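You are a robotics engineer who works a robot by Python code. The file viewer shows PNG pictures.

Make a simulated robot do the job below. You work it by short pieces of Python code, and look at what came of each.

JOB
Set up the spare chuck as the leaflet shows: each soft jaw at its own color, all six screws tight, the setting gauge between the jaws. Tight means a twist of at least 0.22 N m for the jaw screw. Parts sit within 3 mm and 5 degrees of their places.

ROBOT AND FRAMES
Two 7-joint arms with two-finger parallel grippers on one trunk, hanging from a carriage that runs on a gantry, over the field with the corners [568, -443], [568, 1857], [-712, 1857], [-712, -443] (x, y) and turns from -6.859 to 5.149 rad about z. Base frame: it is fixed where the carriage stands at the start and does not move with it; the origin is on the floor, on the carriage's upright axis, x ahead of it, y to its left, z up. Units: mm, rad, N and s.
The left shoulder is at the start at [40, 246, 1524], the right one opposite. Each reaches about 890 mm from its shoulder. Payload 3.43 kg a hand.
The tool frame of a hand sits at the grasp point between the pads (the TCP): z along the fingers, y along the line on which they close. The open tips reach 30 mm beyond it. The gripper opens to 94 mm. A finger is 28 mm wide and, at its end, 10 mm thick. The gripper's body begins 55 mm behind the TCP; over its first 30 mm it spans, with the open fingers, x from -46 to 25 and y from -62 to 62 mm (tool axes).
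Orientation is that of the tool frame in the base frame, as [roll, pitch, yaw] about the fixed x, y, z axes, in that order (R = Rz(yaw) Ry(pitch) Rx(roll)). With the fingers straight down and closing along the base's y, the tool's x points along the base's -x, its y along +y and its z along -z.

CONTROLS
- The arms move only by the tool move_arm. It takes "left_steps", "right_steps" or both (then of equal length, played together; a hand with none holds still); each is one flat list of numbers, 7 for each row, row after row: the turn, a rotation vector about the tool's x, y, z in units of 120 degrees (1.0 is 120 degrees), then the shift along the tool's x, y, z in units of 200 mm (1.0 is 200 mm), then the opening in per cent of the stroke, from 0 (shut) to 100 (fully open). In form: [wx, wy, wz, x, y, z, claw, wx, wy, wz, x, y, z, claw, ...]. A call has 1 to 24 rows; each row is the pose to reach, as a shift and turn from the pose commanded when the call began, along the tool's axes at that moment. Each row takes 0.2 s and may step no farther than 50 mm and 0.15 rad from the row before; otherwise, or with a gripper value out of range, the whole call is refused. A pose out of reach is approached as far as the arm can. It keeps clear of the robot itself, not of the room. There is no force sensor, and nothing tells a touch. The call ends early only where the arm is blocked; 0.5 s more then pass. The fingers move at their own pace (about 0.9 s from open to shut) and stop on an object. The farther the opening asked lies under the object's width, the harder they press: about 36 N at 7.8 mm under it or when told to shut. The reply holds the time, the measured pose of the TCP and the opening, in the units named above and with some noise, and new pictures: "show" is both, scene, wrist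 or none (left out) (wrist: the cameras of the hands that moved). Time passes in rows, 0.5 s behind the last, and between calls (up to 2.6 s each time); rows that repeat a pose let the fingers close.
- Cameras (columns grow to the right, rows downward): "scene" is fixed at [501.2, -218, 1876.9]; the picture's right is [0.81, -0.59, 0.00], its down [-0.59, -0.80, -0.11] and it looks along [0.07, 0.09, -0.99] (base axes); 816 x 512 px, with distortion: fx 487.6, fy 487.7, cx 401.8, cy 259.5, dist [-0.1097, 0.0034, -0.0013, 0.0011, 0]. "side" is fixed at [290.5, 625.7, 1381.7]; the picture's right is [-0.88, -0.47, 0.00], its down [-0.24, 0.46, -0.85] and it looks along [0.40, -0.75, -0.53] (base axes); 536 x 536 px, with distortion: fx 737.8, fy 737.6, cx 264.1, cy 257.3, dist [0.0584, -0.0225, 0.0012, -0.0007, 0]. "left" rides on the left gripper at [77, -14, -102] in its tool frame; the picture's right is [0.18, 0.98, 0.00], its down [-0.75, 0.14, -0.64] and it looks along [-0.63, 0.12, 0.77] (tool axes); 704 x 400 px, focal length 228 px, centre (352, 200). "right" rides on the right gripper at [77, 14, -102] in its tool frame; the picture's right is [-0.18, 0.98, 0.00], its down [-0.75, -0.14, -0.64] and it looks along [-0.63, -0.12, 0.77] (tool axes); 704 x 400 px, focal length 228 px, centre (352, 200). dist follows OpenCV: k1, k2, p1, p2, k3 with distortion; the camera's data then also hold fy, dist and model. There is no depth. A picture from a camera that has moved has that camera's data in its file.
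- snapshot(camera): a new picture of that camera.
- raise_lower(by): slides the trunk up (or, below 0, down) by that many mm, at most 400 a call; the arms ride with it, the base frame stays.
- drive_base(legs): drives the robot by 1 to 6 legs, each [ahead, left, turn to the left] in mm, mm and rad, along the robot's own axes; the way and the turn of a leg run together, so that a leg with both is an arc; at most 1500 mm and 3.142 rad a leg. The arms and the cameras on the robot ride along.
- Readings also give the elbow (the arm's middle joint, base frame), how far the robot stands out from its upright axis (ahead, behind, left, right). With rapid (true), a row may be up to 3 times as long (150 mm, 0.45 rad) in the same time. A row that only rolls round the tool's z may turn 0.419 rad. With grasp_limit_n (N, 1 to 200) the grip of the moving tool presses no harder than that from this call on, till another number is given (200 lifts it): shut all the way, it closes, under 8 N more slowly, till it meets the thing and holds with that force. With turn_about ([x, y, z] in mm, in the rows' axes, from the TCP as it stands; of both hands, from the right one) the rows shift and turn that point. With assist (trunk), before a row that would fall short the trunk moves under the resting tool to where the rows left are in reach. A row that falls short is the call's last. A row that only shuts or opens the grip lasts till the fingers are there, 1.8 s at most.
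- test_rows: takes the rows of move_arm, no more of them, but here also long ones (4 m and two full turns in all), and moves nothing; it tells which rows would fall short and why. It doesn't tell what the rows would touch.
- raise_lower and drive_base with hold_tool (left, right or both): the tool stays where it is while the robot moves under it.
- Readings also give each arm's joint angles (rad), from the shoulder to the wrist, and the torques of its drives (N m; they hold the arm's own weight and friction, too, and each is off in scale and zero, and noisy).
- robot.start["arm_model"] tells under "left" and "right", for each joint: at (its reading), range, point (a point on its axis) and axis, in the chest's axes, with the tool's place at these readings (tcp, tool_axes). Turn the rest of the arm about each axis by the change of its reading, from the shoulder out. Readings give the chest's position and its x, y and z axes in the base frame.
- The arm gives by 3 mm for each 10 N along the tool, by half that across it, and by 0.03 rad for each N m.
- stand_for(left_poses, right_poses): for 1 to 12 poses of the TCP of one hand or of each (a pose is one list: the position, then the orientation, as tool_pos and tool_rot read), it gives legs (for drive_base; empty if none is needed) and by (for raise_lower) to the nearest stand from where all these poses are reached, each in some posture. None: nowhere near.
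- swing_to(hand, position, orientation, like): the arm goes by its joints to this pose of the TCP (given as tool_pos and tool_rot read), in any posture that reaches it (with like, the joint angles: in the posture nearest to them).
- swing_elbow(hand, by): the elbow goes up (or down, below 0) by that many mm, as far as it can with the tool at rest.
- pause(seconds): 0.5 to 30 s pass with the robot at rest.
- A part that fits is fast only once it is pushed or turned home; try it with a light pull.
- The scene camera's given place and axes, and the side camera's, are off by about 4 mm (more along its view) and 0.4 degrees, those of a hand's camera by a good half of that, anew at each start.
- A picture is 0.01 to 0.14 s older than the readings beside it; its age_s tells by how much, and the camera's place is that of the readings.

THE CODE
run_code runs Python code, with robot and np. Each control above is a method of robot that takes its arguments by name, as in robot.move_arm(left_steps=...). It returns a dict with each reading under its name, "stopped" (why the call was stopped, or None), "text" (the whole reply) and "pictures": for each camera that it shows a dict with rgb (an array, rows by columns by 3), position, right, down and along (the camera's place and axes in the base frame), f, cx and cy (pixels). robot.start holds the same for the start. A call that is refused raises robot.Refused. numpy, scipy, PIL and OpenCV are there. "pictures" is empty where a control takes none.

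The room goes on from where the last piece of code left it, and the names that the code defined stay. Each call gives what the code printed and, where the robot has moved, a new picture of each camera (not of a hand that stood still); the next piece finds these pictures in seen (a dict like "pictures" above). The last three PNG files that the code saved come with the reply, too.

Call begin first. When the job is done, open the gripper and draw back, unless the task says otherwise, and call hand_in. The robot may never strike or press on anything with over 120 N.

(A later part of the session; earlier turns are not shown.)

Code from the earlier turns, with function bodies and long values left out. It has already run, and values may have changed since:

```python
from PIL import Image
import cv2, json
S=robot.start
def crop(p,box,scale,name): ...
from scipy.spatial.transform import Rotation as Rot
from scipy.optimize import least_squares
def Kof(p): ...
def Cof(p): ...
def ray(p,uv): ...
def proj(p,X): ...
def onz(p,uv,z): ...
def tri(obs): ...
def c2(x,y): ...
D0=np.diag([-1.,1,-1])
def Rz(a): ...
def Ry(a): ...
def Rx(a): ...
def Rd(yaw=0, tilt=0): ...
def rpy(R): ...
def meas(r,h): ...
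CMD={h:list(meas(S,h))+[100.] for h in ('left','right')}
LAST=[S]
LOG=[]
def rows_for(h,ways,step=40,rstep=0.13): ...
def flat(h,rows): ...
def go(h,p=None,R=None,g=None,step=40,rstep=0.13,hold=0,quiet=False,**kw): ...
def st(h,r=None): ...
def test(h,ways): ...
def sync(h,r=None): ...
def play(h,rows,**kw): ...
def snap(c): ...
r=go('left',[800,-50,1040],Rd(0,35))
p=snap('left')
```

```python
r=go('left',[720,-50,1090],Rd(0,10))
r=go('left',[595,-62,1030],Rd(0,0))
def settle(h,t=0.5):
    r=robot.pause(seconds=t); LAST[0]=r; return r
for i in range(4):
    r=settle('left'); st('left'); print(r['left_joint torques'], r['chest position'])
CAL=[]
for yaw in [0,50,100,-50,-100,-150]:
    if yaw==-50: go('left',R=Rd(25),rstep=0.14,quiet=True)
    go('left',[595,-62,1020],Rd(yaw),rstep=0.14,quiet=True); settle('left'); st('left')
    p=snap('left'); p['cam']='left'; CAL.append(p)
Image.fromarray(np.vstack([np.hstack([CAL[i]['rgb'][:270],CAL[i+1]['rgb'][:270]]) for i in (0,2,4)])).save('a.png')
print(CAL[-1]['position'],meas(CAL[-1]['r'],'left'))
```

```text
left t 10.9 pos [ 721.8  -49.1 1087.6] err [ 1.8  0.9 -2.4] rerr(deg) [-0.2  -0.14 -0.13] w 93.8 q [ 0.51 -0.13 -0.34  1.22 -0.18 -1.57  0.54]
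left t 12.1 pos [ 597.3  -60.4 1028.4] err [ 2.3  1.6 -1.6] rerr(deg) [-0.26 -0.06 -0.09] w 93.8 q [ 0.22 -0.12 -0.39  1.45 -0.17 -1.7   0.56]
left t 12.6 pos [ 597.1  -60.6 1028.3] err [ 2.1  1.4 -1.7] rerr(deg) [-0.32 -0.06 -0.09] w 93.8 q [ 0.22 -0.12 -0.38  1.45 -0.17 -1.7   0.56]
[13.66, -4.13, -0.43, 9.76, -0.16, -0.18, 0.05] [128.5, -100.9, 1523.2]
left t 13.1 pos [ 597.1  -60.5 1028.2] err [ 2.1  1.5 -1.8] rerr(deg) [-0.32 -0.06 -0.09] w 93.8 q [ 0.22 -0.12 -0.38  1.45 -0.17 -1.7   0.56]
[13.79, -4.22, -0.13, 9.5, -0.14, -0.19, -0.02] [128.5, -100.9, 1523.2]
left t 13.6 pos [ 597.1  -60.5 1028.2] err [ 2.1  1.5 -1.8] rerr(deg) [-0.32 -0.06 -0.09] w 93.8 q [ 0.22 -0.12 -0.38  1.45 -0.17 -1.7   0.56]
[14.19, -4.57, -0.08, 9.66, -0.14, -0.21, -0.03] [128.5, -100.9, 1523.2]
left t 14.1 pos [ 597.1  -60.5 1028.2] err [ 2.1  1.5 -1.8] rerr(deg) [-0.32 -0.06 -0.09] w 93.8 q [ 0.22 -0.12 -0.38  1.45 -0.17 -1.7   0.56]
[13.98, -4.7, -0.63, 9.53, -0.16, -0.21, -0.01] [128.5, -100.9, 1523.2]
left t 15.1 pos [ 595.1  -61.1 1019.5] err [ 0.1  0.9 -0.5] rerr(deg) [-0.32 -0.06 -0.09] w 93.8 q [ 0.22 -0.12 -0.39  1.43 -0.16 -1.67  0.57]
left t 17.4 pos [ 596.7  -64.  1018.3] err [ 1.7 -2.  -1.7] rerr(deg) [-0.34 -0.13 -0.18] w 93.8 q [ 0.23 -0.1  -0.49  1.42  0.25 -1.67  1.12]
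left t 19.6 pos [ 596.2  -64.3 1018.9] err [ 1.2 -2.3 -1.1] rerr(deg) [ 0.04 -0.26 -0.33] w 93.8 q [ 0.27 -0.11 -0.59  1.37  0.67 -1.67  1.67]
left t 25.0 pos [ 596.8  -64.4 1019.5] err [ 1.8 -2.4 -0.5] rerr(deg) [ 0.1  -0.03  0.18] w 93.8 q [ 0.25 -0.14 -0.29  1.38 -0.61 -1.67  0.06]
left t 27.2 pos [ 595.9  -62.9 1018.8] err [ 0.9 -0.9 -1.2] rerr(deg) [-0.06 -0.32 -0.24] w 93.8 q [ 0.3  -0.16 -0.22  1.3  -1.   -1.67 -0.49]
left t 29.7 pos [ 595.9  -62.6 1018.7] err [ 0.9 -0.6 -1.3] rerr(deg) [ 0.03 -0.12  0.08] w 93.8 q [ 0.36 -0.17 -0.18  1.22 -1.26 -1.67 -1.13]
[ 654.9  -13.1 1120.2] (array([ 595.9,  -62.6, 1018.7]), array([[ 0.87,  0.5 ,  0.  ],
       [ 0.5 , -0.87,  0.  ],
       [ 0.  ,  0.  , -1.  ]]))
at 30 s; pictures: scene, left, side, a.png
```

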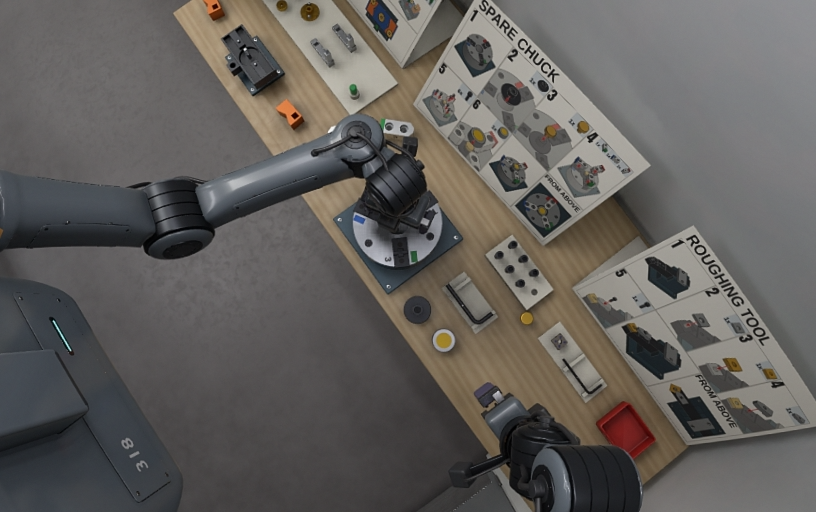

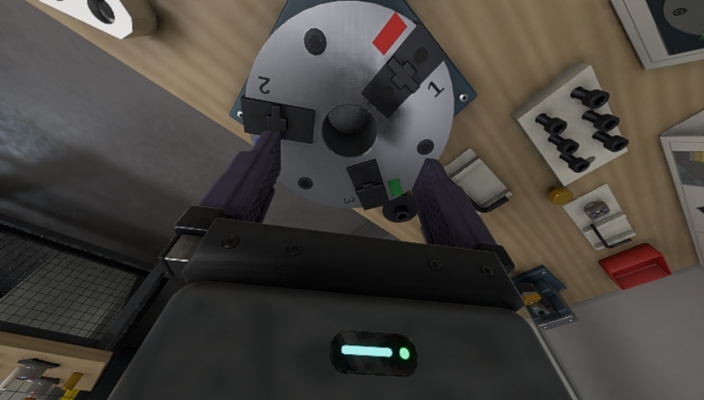

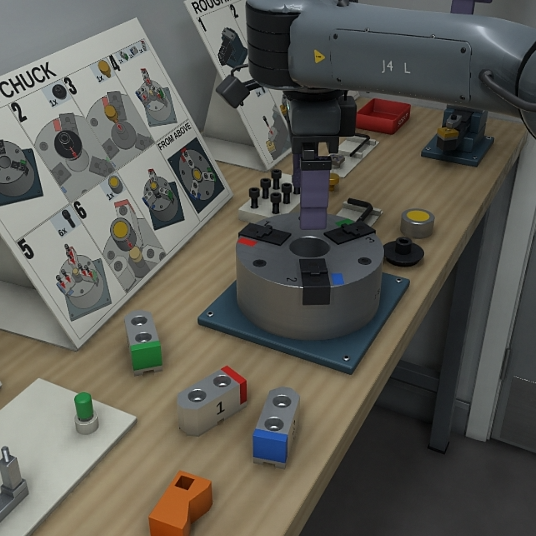

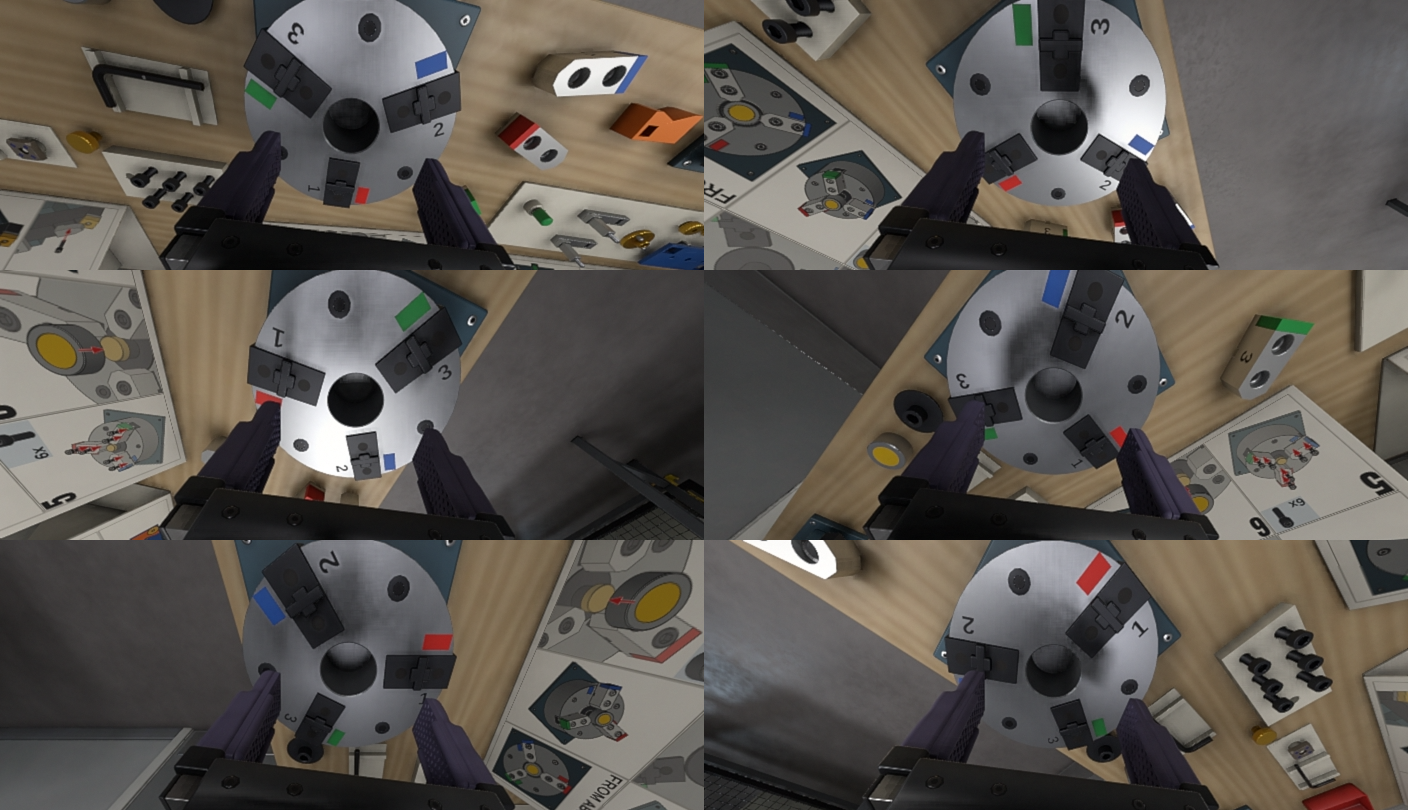

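```python
go('left',[595,-62,1080],Rd(-60),rstep=0.14,quiet=True)
go('left',[560,60,1080],Rd(0),rstep=0.14,quiet=True); settle('left'); p=snap('left'); p['cam']='left'; CAL.append(p)
go('left',[560,260,1120],Rd(0),rstep=0.14)
r=robot.swing_to(hand='right',position=[540,-380,1150],orientation=list(rpy(Rd(0))),like=[0.22,-0.12,-0.1,1.45,0.1,-1.7,0.1]); LAST[0]=r; print(r['text'])
CMD['right']=[np.array([540,-380,1150.]),Rd(0),100.]; st('right')
```

```text
STOPPED None
t: 35.0
left_tool_pos: [586.9, -30.3, 1078.9]
left_tool_rot: [3.141, 0.0, 2.361]
left_gripper_width: 93.8
left_joint angles: [0.278, 0.028, -0.63, 1.613, 0.649, -1.881, -0.798]
left_joint torques: [13.6, -2.53, 1.45, 9.01, -0.26, -0.24, 0.03]
left_elbow: [283.8, 135.2, 1206.2]
left hand out of reach, approached as far as the arm can: row 3 (row 3: the arm would meet the robot's body; short by 15.0 mm and 0.122 rad)
right_tool_pos: [525.5, -428.9, 1169.4]
right_tool_rot: [3.141, 0.002, 3.139]
right_gripper_width: 93.9
right_joint angles: [1.262, 1.112, -1.478, 2.0, -1.457, -0.201, 2.442]
right_joint torques: [17.04, 2.3, 8.62, 2.93, -0.26, 0.28, -0.04]
right_elbow: [338.3, -637.5, 1472.3]
left joints allow a turn about the tool's z of: [2.793, 0.0]
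trunk travel left (down, up): [-678.0, 103.0]
robot x, y, heading: [129.3, -98.1, 0.0]
stands out: [513.0, 94.0, 317.0, 608.0]
chest position: [126.9, -101.1, 1524.8]
chest axes: [[1.0, -0.0011, 0.0], [0.0011, 1.0, 0.0], [0.0, 0.0, 1.0]]
Traceback (most recent call last):
  File "code7", line 3, in <module>
    go('left',[560,60,1080],Rd(0),rstep=0.14,quiet=True); settle('left'); p=snap('left'); p['cam']='left'; CAL.append(p)
    ~~^^^^^^^^^^^^^^^^^^^^^^^^^^^^^^^^^^^^^^^^^^^^^^^^^^
  File "code3", line 42, in go
    r=play(h,rows,**kw)
  File "code4", line 13, in play
    sync(h,r); raise RuntimeError('move stopped')
               ^^^^^^^^^^^^^^^^^^^^^^^^^^^^^^^^^^
RuntimeError: move stopped
at 35 s; pictures: scene, left, side
```

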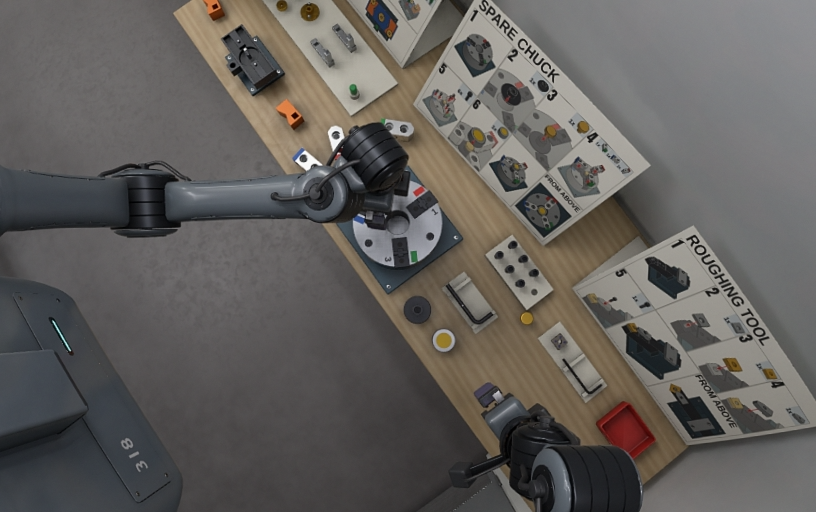

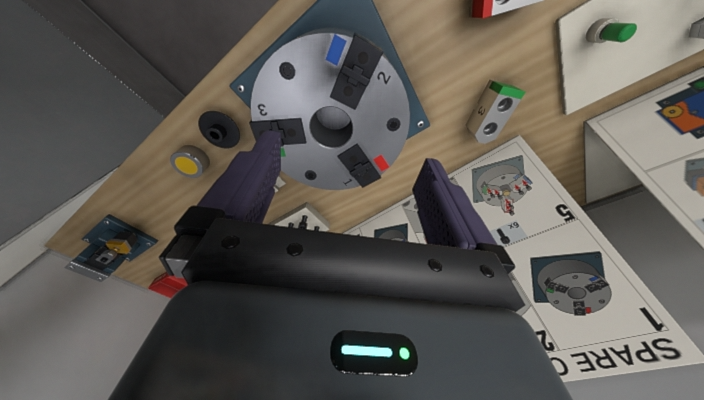

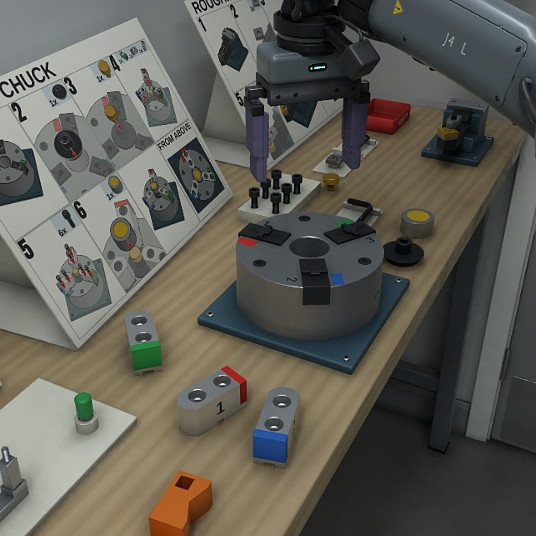

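```python
r=robot.raise_lower(by=80); LAST[0]=r; sync('left'); sync('right'); st('left'); st('right')
go('left',[640,0,1080],Rd(-45))
go('left',[620,100,1080],Rd(0),rstep=0.14); settle('left'); p=snap('left'); p['cam']='left'; CAL.append(p)
go('left',[600,300,1120],Rd(0),rstep=0.14)
r=robot.swing_to(hand='right',position=[580,-380,1150],orientation=list(rpy(Rd(0))),like=[0.22,0.0,-0.1,1.45,0.1,-1.7,0.1]); LAST[0]=r; print(r['text'])
CMD['right']=[np.array([580,-380,1150.]),Rd(0),100.]; st('right')
```

```text
left t 36.5 pos [ 585.9  -30.  1159. ] err [0. 0. 0.] rerr(deg) [0. 0. 0.] w 93.8 q [ 0.28  0.03 -0.63  1.61  0.65 -1.88 -0.8 ]
right t 36.5 pos [ 525.7 -426.8 1247.8] err [0. 0. 0.] rerr(deg) [0. 0. 0.] w 93.9 q [ 1.26  1.11 -1.48  2.   -1.46 -0.2   2.44]
left t 37.7 pos [ 640.     0.9 1080.2] err [0.  0.9 0.2] rerr(deg) [ 0.02 -0.02  0.16] w 93.8 q [ 0.32 -0.12 -0.36  1.25  0.55 -1.59 -0.95]
left t 39.4 pos [ 621.6  101.  1080.1] err [1.6 1.  0.1] rerr(deg) [-0.38 -0.06  0.09] w 93.8 q [ 0.25 -0.02 -0.26  1.36  0.86 -1.63 -0.6 ]
left t 41.5 pos [ 600.9  300.  1120.1] err [0.9 0.  0.1] rerr(deg) [-0.38 -0.06 -0.15] w 93.8 q [ 0.22  0.16  0.11  1.48  0.77 -1.77 -0.9 ]
Traceback (most recent call last):
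  File "code8", line 6, in <module>
    r=robot.swing_to(hand='right',position=[580,-380,1150],orientation=list(rpy(Rd(0))),like=[0.22,0.0,-0.1,1.45,0.1,-1.7,0.1]); LAST[0]=r; print(r['text'])
Refused: it found no way there; nothing moved
at 41 s; pictures: scene, right, left, side
```

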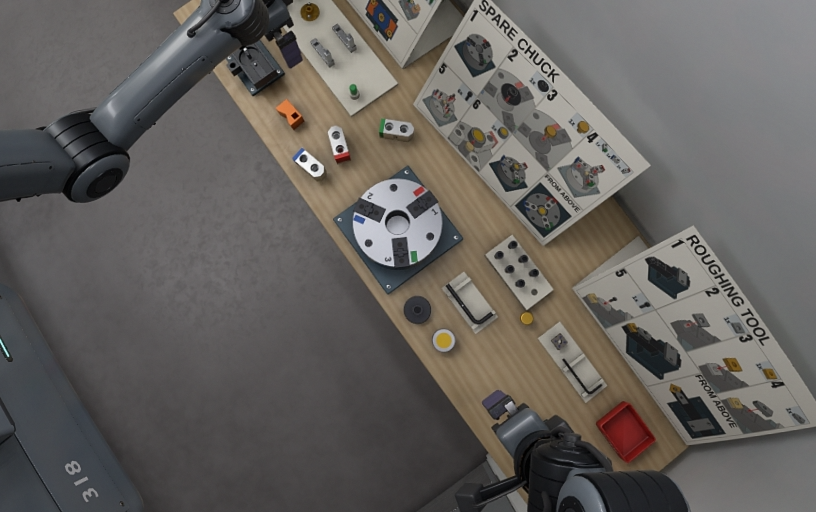

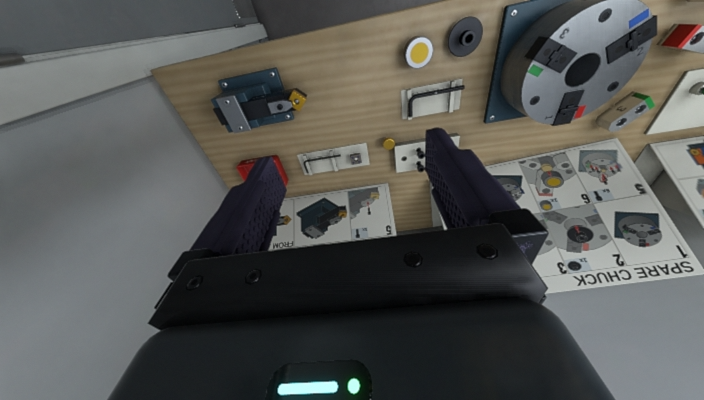

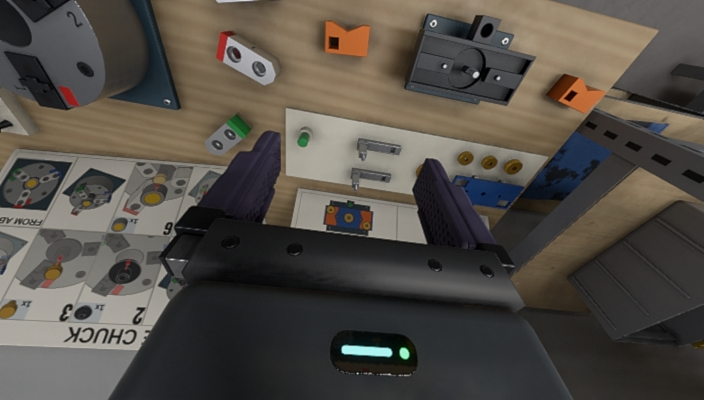

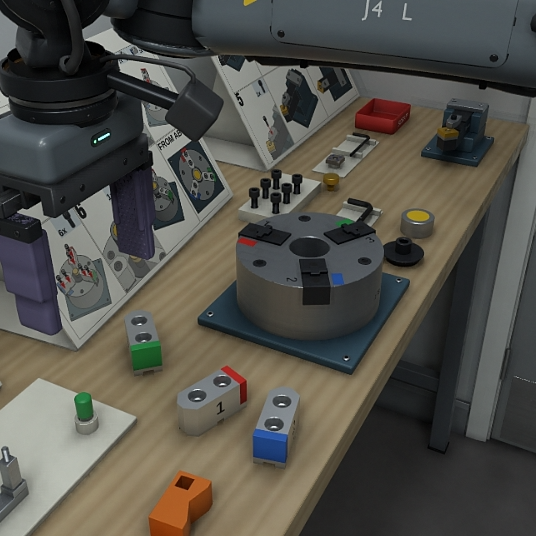

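```python
SC=[snap('scene') for i in range(4)]
AM=S['arm_model']
def fk(h,q,r=None,pts=False):
    m=AM[h]; R=np.eye(3); t=np.zeros(3); P=[];A=[]
    for i in range(7):
        a=np.array(m['axis'][i],float); a/=np.linalg.norm(a); pt=np.array(m['point'][i],float)
        P.append(R@pt+t);A.append(R@a)
        Ri=Rot.from_rotvec(a*(q[i]-m['at'][i])).as_matrix()
        t=R@(pt-Ri@pt)+t; R=R@Ri
    p=R@np.array(m['tcp'])+t; Rt=R@np.array(m['tool_axes']).T
    r=r or LAST[0]; C=np.array(r['chest axes']).T; c=np.array(r['chest position'])
    if pts: return C@p+c,C@Rt,[C@x+c for x in P],[C@x for x in A]
    return C@p+c,C@Rt
for h in ('left','right'): print(fk(h,LAST[0][h+'_joint angles'])[0],LAST[0][h+'_tool_pos'])
go('right',[600,-400,1180],Rd(0))
r=robot.swing_elbow(hand='right',by=-150); LAST[0]=r; print(r['text'])
```

```text
[ 600.22  299.6  1119.48] [600.9, 300.0, 1120.1]
[ 525.66 -427.81 1248.91] [525.7, -427.2, 1248.3]
right t 42.6 pos [ 600.4 -401.1 1180.5] err [ 0.4 -1.1  0.5] rerr(deg) [ 0.03 -0.   -0.15] w 93.9 q [ 1.34  0.86 -1.73  1.63 -1.24 -0.17  2.33]
t: 43.8
left_tool_pos: [600.6, 299.7, 1119.8]
left_tool_rot: [-3.137, 0.0, 3.141]
left_gripper_width: 93.8
left_joint angles: [0.216, 0.164, 0.101, 1.482, 0.775, -1.772, -0.899]
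left_joint torques: [14.09, 6.98, 1.12, 8.72, -0.18, -0.1, -0.03]
left_elbow: [270.4, 202.6, 1284.3]
right_tool_pos: [600.2, -401.6, 1180.9]
right_tool_rot: [3.141, 0.002, 3.139]
right_gripper_width: 93.9
right_joint angles: [1.049, 0.85, -1.295, 1.585, -1.445, -0.337, 2.239]
right_joint torques: [21.2, 2.85, 8.43, 4.14, -0.13, 0.26, -0.03]
right_elbow: [385.2, -582.4, 1487.1]
right hand out of reach, approached as far as the arm can: row 1
trunk travel left (down, up): [-758.0, 23.0]
robot x, y, heading: [129.3, -98.1, 0.0]
stands out: [551.0, 94.0, 463.0, 559.0]
chest position: [128.1, -100.5, 1603.0]
chest axes: [[1.0, -0.0011, 0.0001], [0.0011, 1.0, 0.0], [-0.0001, 0.0, 1.0]]
at 44 s; pictures: scene, right, side
```

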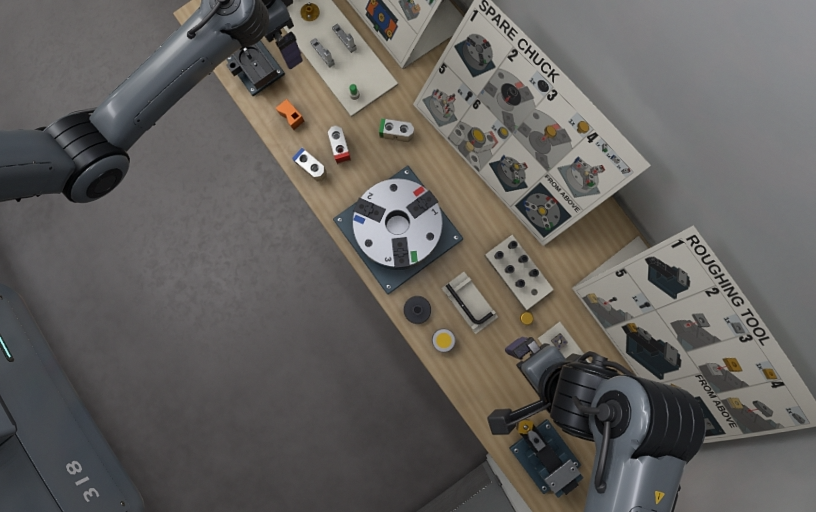

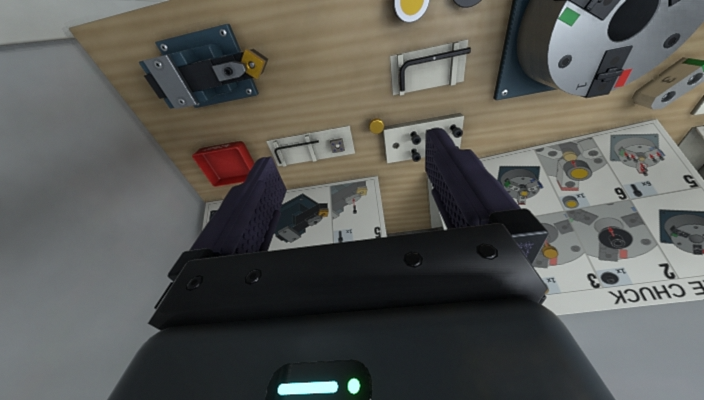

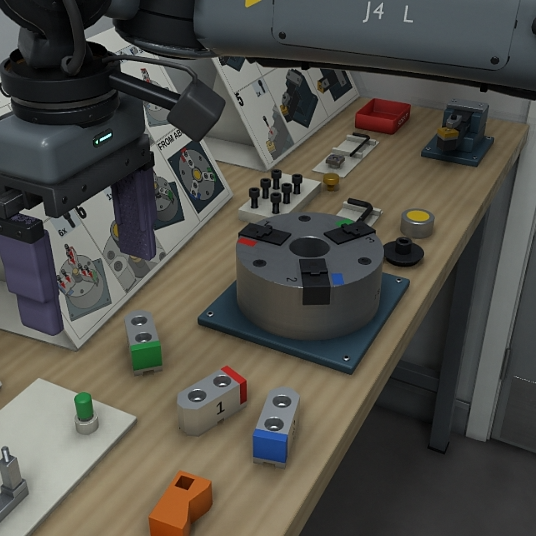

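```python
test('right',[([595,-230,1060],Rd(0)),([595,-62,1030],Rd(0)),([595,-62,1030],Rd(100)),([595,-62,1030],Rd(200)),([595,-62,1030],Rd(280))])
go('right',[595,-230,1060],Rd(0)); 
go('right',[595,-62,1025],Rd(0))
print(LAST[0]['text'])
```

```text
right hand would fall short: row 4, 5 (row 4: the arm would meet the robot's body; short by 0.0 mm and 0.681 rad; another posture of the arm reaches the last pose; with assist the robot looks for a place from which the rows are in reach)
right t 45.5 pos [ 594.6 -230.9 1062.5] err [-0.4 -0.9  2.5] rerr(deg) [-0.09  0.   -0.15] w 93.9 q [ 1.02  0.39 -1.6   1.27 -1.18 -0.41  2.37]
right t 46.9 pos [ 592.5  -63.9 1024.3] err [-2.5 -1.9 -0.7] rerr(deg) [-0.09  0.   -0.15] w 93.9 q [ 0.97 -0.13 -1.64  0.69 -1.11 -0.38  2.33]
t: 46.9
left_tool_pos: [599.5, 299.1, 1119.3]
left_tool_rot: [-3.137, 0.0, 3.139]
left_gripper_width: 93.8
left_joint angles: [0.218, 0.161, 0.103, 1.477, 0.775, -1.766, -0.901]
left_joint torques: [14.52, 6.87, 1.17, 8.95, -0.13, -0.13, -0.06]
left_elbow: [272.0, 200.6, 1283.5]
right_tool_pos: [592.5, -63.9, 1024.3]
right_tool_rot: [-3.14, 0.0, 3.139]
right_gripper_width: 93.9
right_joint angles: [0.974, -0.134, -1.641, 0.693, -1.107, -0.379, 2.33]
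right_joint torques: [22.5, -3.48, 5.97, 4.68, -0.11, 0.23, 0.0]
right_elbow: [443.3, -271.7, 1415.8]
right joints allow a turn about the tool's z of: [2.094, -5.934]
trunk travel left (down, up): [-758.0, 23.0]
robot x, y, heading: [129.3, -98.1, 0.0]
stands out: [548.0, 94.0, 462.0, 311.0]
chest position: [127.0, -101.8, 1605.2]
chest axes: [[1.0, -0.0012, 0.0], [0.0012, 1.0, -0.0003], [0.0, 0.0003, 1.0]]
at 47 s; pictures: scene, right, side
```

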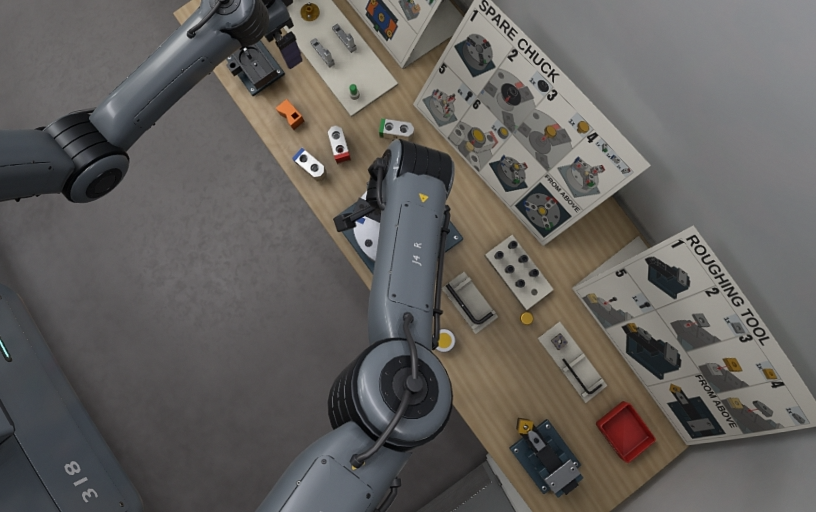

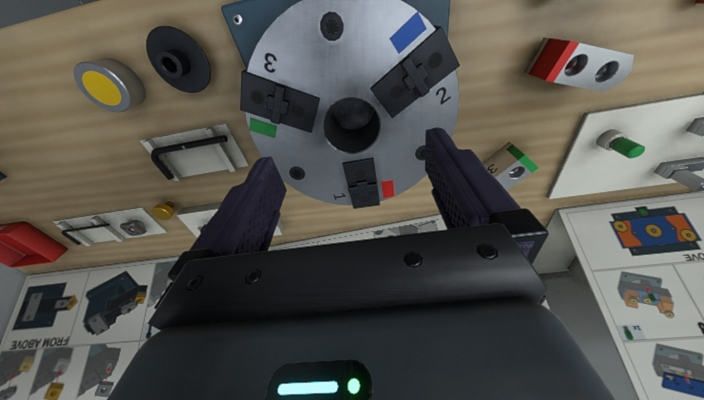

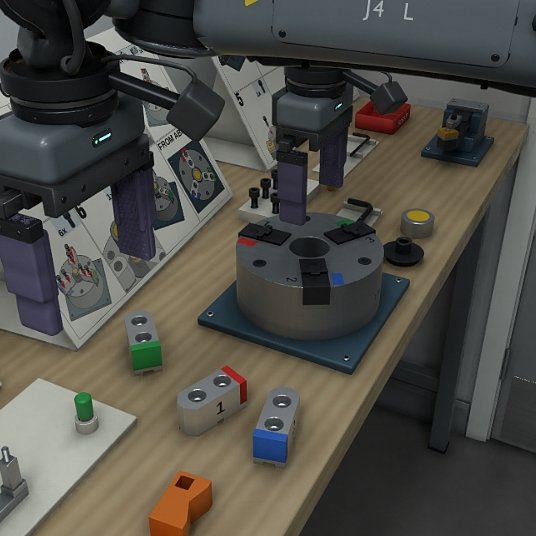

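```python
def shot(h):
    settle(h); p=snap(h); p['cam']=h; return p
for yaw in [0,-35,50,100,150]:
    go('right',[595,-62,1025],Rd(yaw),rstep=0.3); CAL.append(shot('right'))
def ortho(p,c,half,z,res=0.25):
    # top view: picture right = -y, picture up = +x
    n=int(round(2*half/res)); g=(np.arange(n)-(n-1)/2)*res
    X=np.stack([c[0]-g[:,None]+0*g[None,:],c[1]-g[None,:]+0*g[:,None],np.full((n,n),float(z))],-1)
    uv=projf(p,X.reshape(-1,3)).reshape(n,n,2).astype(np.float32)
    return cv2.remap(p['rgb'],uv[...,0],uv[...,1],cv2.INTER_CUBIC)
def projf(p,X):
    Xc=(np.atleast_2d(X)-p['position'])@Cof(p).T
    x=Xc[:,0]/Xc[:,2];y=Xc[:,1]/Xc[:,2]
    if 'dist' in p:
        k1,k2,p1,p2,k3=p['dist']; r2=x*x+y*y; k=1+k1*r2+k2*r2*r2+k3*r2**3
        x,y=x*k+2*p1*x*y+p2*(r2+2*x*x),y*k+p1*(r2+2*y*y)+2*p2*x*y
    return np.stack([p['f']*x+p['cx'],p.get('fy',p['f'])*y+p['cy']],-1)
def tile(ims,n,name):
    h=max(i.shape[0] for i in ims);w=max(i.shape[1] for i in ims)
    m=(len(ims)+n-1)//n; T=np.zeros((m*h,n*w,3),np.uint8)
    for k,i in enumerate(ims): T[k//n*h:k//n*h+i.shape[0],k%n*w:k%n*w+i.shape[1]]=i
    Image.fromarray(T).save(name)
tile([ortho(p,(595,-62),100,933,0.5) for p in CAL],4,'a.png')
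for p in CAL:
    t,R=meas(p['r'],p['cam']); print(p['cam'],R.T@(p['position']-t),(Cof(p)@R).round(4).ravel())
```

```text
right t 47.1 pos [ 592.6  -63.6 1024.4] err [-2.4 -1.6 -0.6] rerr(deg) [ 0.03 -0.11 -0.15] w 93.9 q [ 0.97 -0.13 -1.64  0.7  -1.11 -0.38  2.33]
right t 48.7 pos [ 593.1  -63.7 1024. ] err [-1.9 -1.7 -1. ] rerr(deg) [-0.06  0.18  0.13] w 93.9 q [ 0.9  -0.12 -1.44  0.67 -1.12 -0.55  2.8 ]
right t 50.6 pos [ 594.9  -63.7 1025. ] err [-0.1 -1.7  0. ] rerr(deg) [ 0.04 -0.22  0.17] w 93.9 q [ 1.03 -0.15 -1.8   0.72 -1.07 -0.24  1.56]
right t 52.1 pos [ 593.9  -63.1 1026. ] err [-1.1 -1.1  1. ] rerr(deg) [-0.13  0.07  0.47] w 93.9 q [ 1.13 -0.19 -2.07  0.77 -0.99 -0.03  0.88]
right t 53.7 pos [ 593.8  -62.7 1026.1] err [-1.2 -0.7  1.1] rerr(deg) [-0.12  0.2   0.15] w 93.9 q [ 1.17 -0.21 -2.18  0.8  -0.94  0.06  0.1 ]
left [  76.58  -15.39 -101.29] [ 0.18  0.98 -0.   -0.75  0.14 -0.64 -0.63  0.12  0.77]
left [  77.01  -13.11 -100.6 ] [ 0.18  0.98  0.   -0.76  0.14 -0.64 -0.63  0.12  0.77]
left [  75.82  -13.21 -101.64] [ 0.19  0.98 -0.   -0.75  0.14 -0.64 -0.63  0.12  0.77]
left [  77.7   -15.33 -100.15] [ 0.18  0.98  0.   -0.75  0.14 -0.64 -0.63  0.12  0.77]
left [ 76.74 -15.65 -99.79] [ 0.19  0.98 -0.   -0.75  0.14 -0.64 -0.63  0.12  0.77]
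left [  76.07  -13.2  -101.36] [ 0.18  0.98  0.   -0.75  0.14 -0.64 -0.63  0.12  0.77]
left [ 78.09 -16.3  -99.8 ] [ 0.18  0.98  0.   -0.76  0.14 -0.64 -0.63  0.12  0.77]
right [  77.34   14.96 -101.55] [-0.18  0.98  0.   -0.75 -0.14 -0.64 -0.63 -0.12  0.77]
right [  77.08   15.84 -103.78] [-0.19  0.98 -0.   -0.75 -0.14 -0.64 -0.63 -0.12  0.77]
right [  76.59   14.94 -102.15] [-0.19  0.98 -0.   -0.75 -0.14 -0.64 -0.63 -0.12  0.77]
right [  76.4    12.53 -102.22] [-0.18  0.98 -0.   -0.75 -0.14 -0.64 -0.63 -0.12  0.77]
right [  76.24   14.55 -103.99] [-0.18  0.98  0.   -0.75 -0.14 -0.64 -0.63 -0.12  0.77]
at 54 s; pictures: scene, right, side, a.png
```

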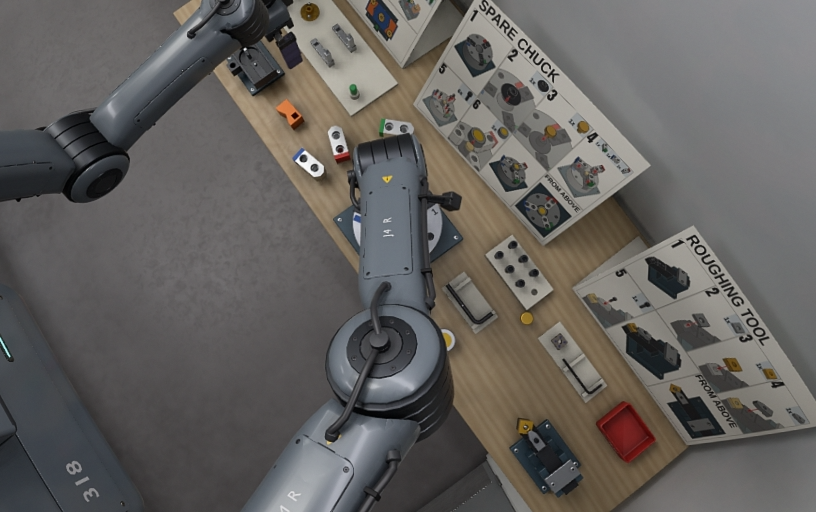

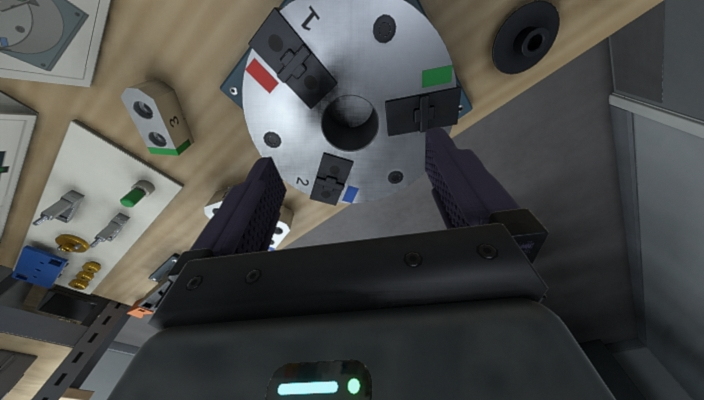

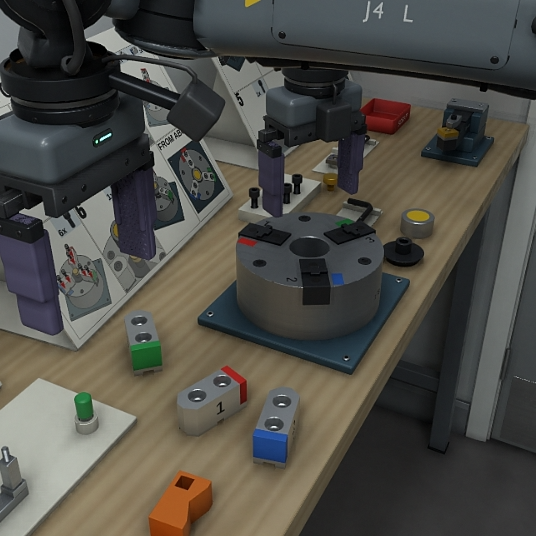

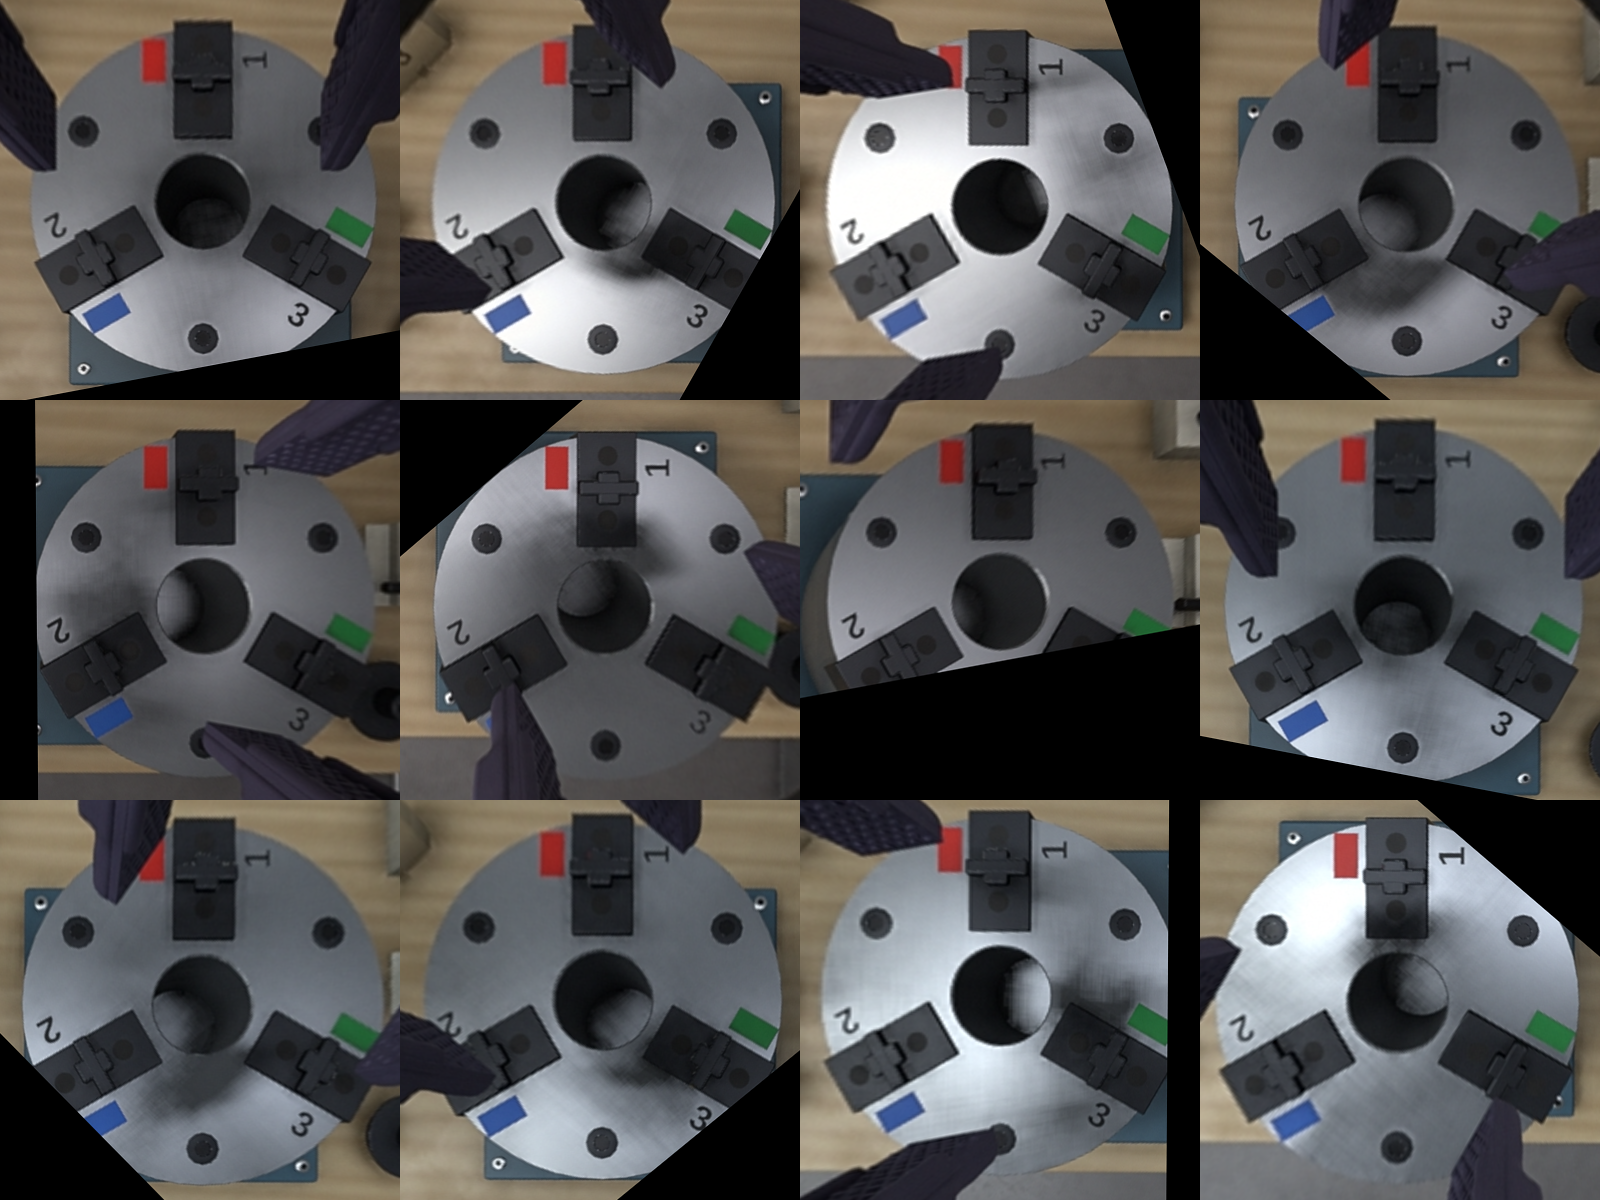

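```python
from scipy import ndimage as ndi
def o2w(ij,c,half,z,res):  # ij=(col,row)
    n=int(round(2*half/res)); return np.array([c[0]-(ij[1]-(n-1)/2)*res,c[1]-(ij[0]-(n-1)/2)*res,z])
def blob(p,c,z,kind,half=16,res=0.2,area=None):
    im=ortho(p,c,half,z,res).astype(float)
    uv=projf(p,np.array([c[0],c[1],z]))[0]; H,W=p['rgb'].shape[:2]
    if not(5<uv[0]<W-5 and 5<uv[1]<H-5): return None
    r,g,b=im[...,0],im[...,1],im[...,2]; s=r+g+b+1
    if kind=='r': v=(r-(g+b)/2)
    if kind=='g': v=(g-(r+b)/2)
    if kind=='b': v=(b-(r+g)/2)
    if kind=='y': v=((r+g)/2-b)
    if kind=='dark': v=-s/3
    if kind=='bright': v=s/3
    v=ndi.gaussian_filter(v,1.5); n=v.shape[0]
    yy,xx=np.mgrid[:n,:n]; rr=np.hypot(yy-n/2,xx-n/2)*res
    if kind in 'rgby': hi=np.percentile(v,93); lo=np.percentile(v,30)
    elif kind=='dark': hi=np.median(v[rr<5.5]); lo=np.percentile(v[(rr>10.5)&(rr<13)],50)
    else: hi=np.percentile(v[rr<6],92); lo=np.median(v[(rr>6)&(rr<8)])
    m=ndi.binary_fill_holes(v>(hi+lo)/2); L,k=ndi.label(m)
    if k==0: return None
    ids=L[rr<4]; ids=ids[ids>0]
    if len(ids)==0: return None
    m=L==np.bincount(ids).argmax()
    A=m.sum()*res*res
    if m[0].any() or m[-1].any() or m[:,0].any() or m[:,-1].any(): return None
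    if area and not(area[0]<A<area[1]): return None
    cy,cx=ndi.center_of_mass(m); X=o2w((cx,cy),c,half,z,res)
    return X,projf(p,X)[0],A
FE={'red':((662.5,-39,933),'r',(220,290),18),'green':((580,-136,933),'g',(220,290),18),'blue':((537,-14,933),'b',(220,290),18),
    'b1':((628,-2,933),'dark',(150,215),15),'b2':((628,-124,933),'dark',(150,215),15),'b3':((524,-63,933),'dark',(150,215),15),
    's1':((507,25,862),'bright',(30,90),14),'s2':((685,25,862),'bright',(30,90),14),'s3':((685,-151,862),'bright',(30,90),14),'s4':((507,-151,862),'bright',(30,90),14)}
OBS=[]
for i,p in enumerate(CAL):
    out=[]
    for k,(c,kind,ar,half) in FE.items():
        b=blob(p,c,c[2],kind,half,area=ar)
        if b: OBS.append((i,k,b[1])); out.append('%s %.1f %.1f (%d)'%(k,b[0][0],b[0][1],b[2]))
    print(i,'; '.join(out))
for p in CAL:
    t,R=meas(p['r'],p['cam']); o=np.array([77,-14 if p['cam']=='left' else 14,-102.])
    print(p['cam'],t,p['position']-R@o, fk(p['cam'],p['r'][p['cam']+'_joint angles'],p['r'])[0])
```

```text
0 red 664.9 -38.8 (251); green 581.3 -136.7 (235); blue 538.3 -15.3 (234); b1 629.3 -3.8 (179); b3 525.7 -63.7 (175); s1 507.5 23.6 (40)
1 red 663.5 -39.2 (245); green 580.3 -135.8 (227); b1 628.3 -4.4 (172); b2 628.2 -122.9 (177); b3 525.2 -63.6 (176); s3 680.1 -149.9 (61)
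2 green 577.7 -134.7 (237); blue 535.3 -13.8 (221); b1 626.1 -2.0 (176); b2 625.8 -121.5 (178)
3 b1 627.5 -6.0 (180); b2 627.5 -125.1 (175); b3 524.4 -65.5 (177)
4 red 661.3 -39.8 (246); green 578.4 -136.6 (224); blue 536.0 -16.5 (249); b1 626.2 -5.3 (177); b2 626.1 -123.5 (172)
5 red 660.9 -40.4 (236); green 577.4 -138.0 (232); b1 625.4 -5.6 (184); b2 625.4 -124.6 (179); b3 522.1 -64.9 (180); s3 677.3 -151.0 (63)
6 red 664.3 -37.8 (246); b1 628.9 -2.8 (177); b2 628.7 -122.5 (181); s2 679.2 24.5 (47)
7 red 665.2 -38.5 (263); green 578.0 -139.5 (250); blue 534.3 -13.5 (250); b2 628.0 -126.1 (191); b3 521.1 -63.6 (188)
8 green 578.6 -139.3 (235); b1 629.0 -1.2 (197); b2 628.6 -126.2 (194); b3 520.6 -63.4 (196); s2 681.1 26.4 (62)
9 red 668.2 -38.0 (263); green 580.8 -138.9 (246); blue 536.8 -13.0 (249); b1 631.2 -1.5 (193); b2 630.8 -125.4 (195); b3 523.6 -63.1 (194); s1 505.6 26.0 (46)
10 green 582.9 -137.0 (231); blue 538.7 -12.1 (240); b1 633.4 -0.1 (201); b2 632.8 -124.4 (194)
11 red 667.2 -34.9 (250); green 579.0 -137.3 (263); blue 534.6 -9.9 (252); b1 629.9 2.3 (196); b2 629.4 -123.5 (197); b3 521.1 -60.5 (194)
left [ 595.1  -61.1 1019.5] [ 595.52  -62.49 1018.8 ] [ 596.1   -61.21 1017.48]
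left [ 596.7  -64.  1018.3] [ 596.02  -63.44 1016.89] [ 597.03  -62.   1017.22]
left [ 596.2  -64.3 1018.9] [ 595.23  -63.27 1018.54] [ 596.62  -62.64 1017.76]
left [ 596.8  -64.4 1019.5] [ 595.33  -64.72 1017.65] [ 597.47  -63.14 1017.96]
left [ 595.9  -62.9 1018.8] [ 594.24  -62.86 1016.58] [ 596.3   -62.55 1017.16]
left [ 595.9  -62.6 1018.7] [ 595.49  -63.76 1018.05] [ 595.79  -63.36 1019.55]
left [ 621.7  100.9 1080.2] [ 620.61   98.59 1078.01] [ 620.38  100.8  1079.12]
right [ 592.6  -63.7 1024.4] [ 592.27  -62.74 1023.95] [ 592.55  -64.82 1024.44]
right [ 593.2  -64.  1024. ] [ 594.19  -62.44 1025.77] [ 592.92  -65.03 1024.16]
right [ 595.1  -63.5 1025.1] [ 594.64  -62.59 1025.25] [ 593.96  -63.93 1025.74]
right [ 594.1  -63.4 1026. ] [ 595.44  -62.55 1026.21] [ 593.74  -63.94 1026.18]
right [ 593.7  -62.7 1026.1] [ 592.78  -62.8  1028.09] [ 593.38  -63.36 1026.37]
at 54 s; pictures: none, as the robot has not moved
```

```python
def mount0(h):
    s=1 if h=='left' else -1
    Cs=[Cof(p)@meas(p['r'],h)[1] for p in CAL if p['cam']==h]
    C=Rot.from_matrix(Cs).mean().as_matrix()
    return np.array([77,-14*s,-102.]),C
M0={h:mount0(h) for h in ('left','right')}; print(M0)
def toolpose(p,mode):
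    h=p['cam']; o,C=M0[h]
    if mode=='tool': return meas(p['r'],h)
    if mode=='cam':
        R=Cof(p).T@C; return p['position']-R@o,R
    if mode=='fk': return fk(h,p['r'][h+'_joint angles'],p['r'])
def camfrom(h,t,R,m):
    o,C=M0[h]; C2=Rot.from_rotvec(m[3:6]).as_matrix()@C@R.T
    return dict(position=t+R@(o+m[:3]),right=C2[0],down=C2[1],along=C2[2],f=228.5*(1+m[6]),cx=352.+m[7],cy=200.+m[8])
names=list(FE)
def fit(mode,freef=False,OBS=OBS,show=True):
    TP=[toolpose(p,mode) for p in CAL]
    def unpack(x):
        X={k:x[18+3*j:21+3*j] for j,k in enumerate(names)}
        return {'left':x[:9],'right':x[9:18]},X
    def res(x):
        m,X=unpack(x); cams=[camfrom(p['cam'],*TP[i],m[p['cam']]) for i,p in enumerate(CAL)]
        r=[projf(cams[i],X[k])[0]-uv for i,k,uv in OBS]
        pr=[m[h]/np.array([3,3,4,.006,.006,.006,0.02 if freef else 1e-6,.5,.5])*0.5 for h in m]+[(X[k]-FE[k][0])/40 for k in X]
        return np.concatenate(r+pr)
    x0=np.concatenate([np.zeros(18)]+[FE[k][0] for k in names]).astype(float)
    s=least_squares(res,x0,loss='soft_l1'); m,X=unpack(s.x); r=s.fun[:2*len(OBS)].reshape(-1,2)
    print(mode,freef,'rms',np.sqrt((r**2).mean()))
    if show:
        for h in m: print(h,m[h][:3],np.degrees(m[h][3:6]),m[h][6:]*[100,1,1])
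        print({k:v.round(1).tolist() for k,v in X.items()})
        print([r[[j for j,o in enumerate(OBS) if o[0]==i]].mean(0).round(1).tolist() for i in range(len(CAL))])
    return m,X
for mode in ('tool','cam','fk'):
    for ff in (False,True): fit(mode,ff)
```

```text
{'left': (array([  77.,  -14., -102.]), array([[ 0.18,  0.98, -0.  ],
       [-0.75,  0.14, -0.64],
       [-0.63,  0.12,  0.77]])), 'right': (array([  77.,   14., -102.]), array([[-0.18,  0.98, -0.  ],
       [-0.75, -0.14, -0.64],
       [-0.63, -0.12,  0.77]]))}
tool False rms 0.6335125465463544
left [ 4.   -1.   -3.44] [ 0.19 -0.06 -0.24] [-0.   -0.13 -0.07]
right [-0.46  1.92  2.38] [ 0.04 -0.09 -0.07] [ 0.    0.03 -0.21]
{'red': [665.5, -38.1, 932.8], 'green': [579.3, -138.1, 931.9], 'blue': [535.6, -13.2, 932.2], 'b1': [629.0, -2.2, 932.9], 'b2': [628.7, -124.9, 932.2], 'b3': [522.4, -62.8, 931.8], 's1': [504.0, 28.7, 855.8], 's2': [680.6, 26.1, 860.6], 's3': [681.9, -152.6, 858.7], 's4': [507.0, -151.0, 862.0]}
[[-0.5, 0.1], [0.6, 0.7], [-1.1, 0.7], [0.3, -1.1], [-0.2, -0.7], [0.6, -0.2], [-0.0, 0.0], [-1.0, 0.0], [0.1, 0.9], [0.0, -0.3], [0.2, -0.8], [0.4, 0.2]]
tool True rms 0.6284295525897466
left [ 3.31 -0.92 -2.22] [ 0.26 -0.07 -0.24] [-0.76 -0.15 -0.14]
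right [0.04 1.95 1.17] [-0.02 -0.11 -0.06] [ 0.84  0.05 -0.09]
{'red': [665.3, -38.2, 933.1], 'green': [579.3, -138.0, 932.3], 'blue': [535.7, -13.2, 932.4], 'b1': [628.9, -2.3, 933.2], 'b2': [628.7, -124.8, 932.5], 'b3': [522.5, -62.8, 932.0], 's1': [504.1, 29.5, 854.0], 's2': [680.8, 25.8, 860.2], 's3': [682.0, -152.7, 858.7], 's4': [507.0, -151.0, 862.0]}
[[-0.5, 0.1], [0.6, 0.7], [-1.1, 0.7], [0.3, -1.1], [-0.3, -0.8], [0.6, -0.2], [-0.0, 0.0], [-1.0, 0.1], [0.1, 0.9], [0.1, -0.3], [0.2, -0.7], [0.4, 0.2]]
cam False rms 1.118055977885758
left [ 3.43 -0.47 -3.8 ] [ 0.26 -0.17  0.04] [ 0.    0.04 -0.18]
right [-2.31  1.37  2.87] [-0.19 -0.05  0.29] [-0.    0.01  0.14]
{'red': [663.5, -38.3, 935.1], 'green': [579.4, -136.7, 935.1], 'blue': [535.9, -14.1, 934.9], 'b1': [627.3, -3.0, 935.7], 'b2': [627.8, -123.5, 935.0], 'b3': [523.1, -63.2, 934.7], 's1': [505.0, 26.2, 860.2], 's2': [676.5, 25.7, 869.3], 's3': [679.8, -151.4, 863.7], 's4': [507.0, -151.0, 862.0]}
[[0.2, -0.1], [0.3, 1.4], [-2.0, -0.2], [1.1, -0.2], [0.4, 0.3], [-0.9, -1.1], [-0.0, 0.1], [-0.9, 1.3], [-1.2, 0.6], [0.1, -1.0], [3.4, -0.4], [0.8, -0.1]]
cam True rms 1.1153634767352487
left [ 4.51 -0.64 -5.04] [ 0.18 -0.15  0.03] [ 1.09  0.03 -0.09]
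right [-2.35  1.38  3.79] [-0.15 -0.04  0.26] [-0.39 -0.    0.1 ]
{'red': [663.7, -38.3, 934.2], 'green': [579.4, -136.9, 934.2], 'blue': [535.7, -13.9, 934.1], 'b1': [627.4, -2.9, 934.9], 'b2': [627.9, -123.7, 934.1], 'b3': [522.8, -63.2, 933.8], 's1': [504.9, 25.7, 861.0], 's2': [676.7, 26.0, 868.5], 's3': [679.6, -151.3, 863.3], 's4': [507.0, -151.0, 862.0]}
[[0.2, -0.2], [0.3, 1.4], [-2.0, -0.1], [1.1, -0.3], [0.4, 0.3], [-0.8, -1.1], [-0.0, 0.1], [-0.9, 1.2], [-1.2, 0.6], [0.0, -1.0], [3.3, -0.4], [0.8, -0.1]]
fk False rms 0.4745421643194878
left [ 3.43 -1.22 -5.46] [ 0.03 -0.19  0.17] [ 0.   -0.11 -0.18]
right [-1.95  1.33  2.52] [-0.01 -0.27  0.37] [ 0.   -0.07 -0.23]
{'red': [664.4, -37.9, 934.9], 'green': [579.7, -137.2, 935.3], 'blue': [535.9, -14.2, 934.4], 'b1': [628.1, -2.3, 935.0], 'b2': [628.5, -123.9, 935.3], 'b3': [523.2, -63.6, 935.8], 's1': [504.4, 25.1, 862.9], 's2': [681.9, 24.8, 856.9], 's3': [681.3, -150.4, 864.0], 's4': [507.0, -151.0, 862.0]}
[[-0.1, 0.2], [0.4, -0.4], [0.4, 0.2], [-1.2, 0.1], [-0.5, 0.6], [0.3, -0.5], [-0.0, 0.1], [0.3, -0.5], [0.9, 0.1], [-0.3, 0.3], [-0.1, -0.1], [-0.4, 0.1]]
fk True rms 0.4654114220498937
left [ 4.14 -1.36 -5.  ] [ 0.07 -0.18  0.16] [ 0.5  -0.15 -0.1 ]
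right [-0.52  1.5   1.41] [-0.07 -0.29  0.35] [ 1.53 -0.05 -0.02]
{'red': [664.5, -37.8, 933.5], 'green': [579.7, -137.4, 933.9], 'blue': [535.8, -14.1, 932.9], 'b1': [628.1, -2.3, 933.6], 'b2': [628.6, -124.0, 933.8], 'b3': [523.0, -63.5, 934.4], 's1': [504.5, 25.9, 859.8], 's2': [683.1, 24.6, 853.4], 's3': [681.1, -150.3, 863.0], 's4': [507.0, -151.0, 862.0]}
[[-0.1, 0.2], [0.4, -0.4], [0.3, 0.1], [-1.2, 0.1], [-0.5, 0.6], [0.3, -0.5], [-0.0, 0.1], [0.3, -0.5], [0.9, 0.1], [-0.2, 0.2], [-0.1, -0.0], [-0.4, 0.1]]
at 54 s; pictures: none, as the robot has not moved
```

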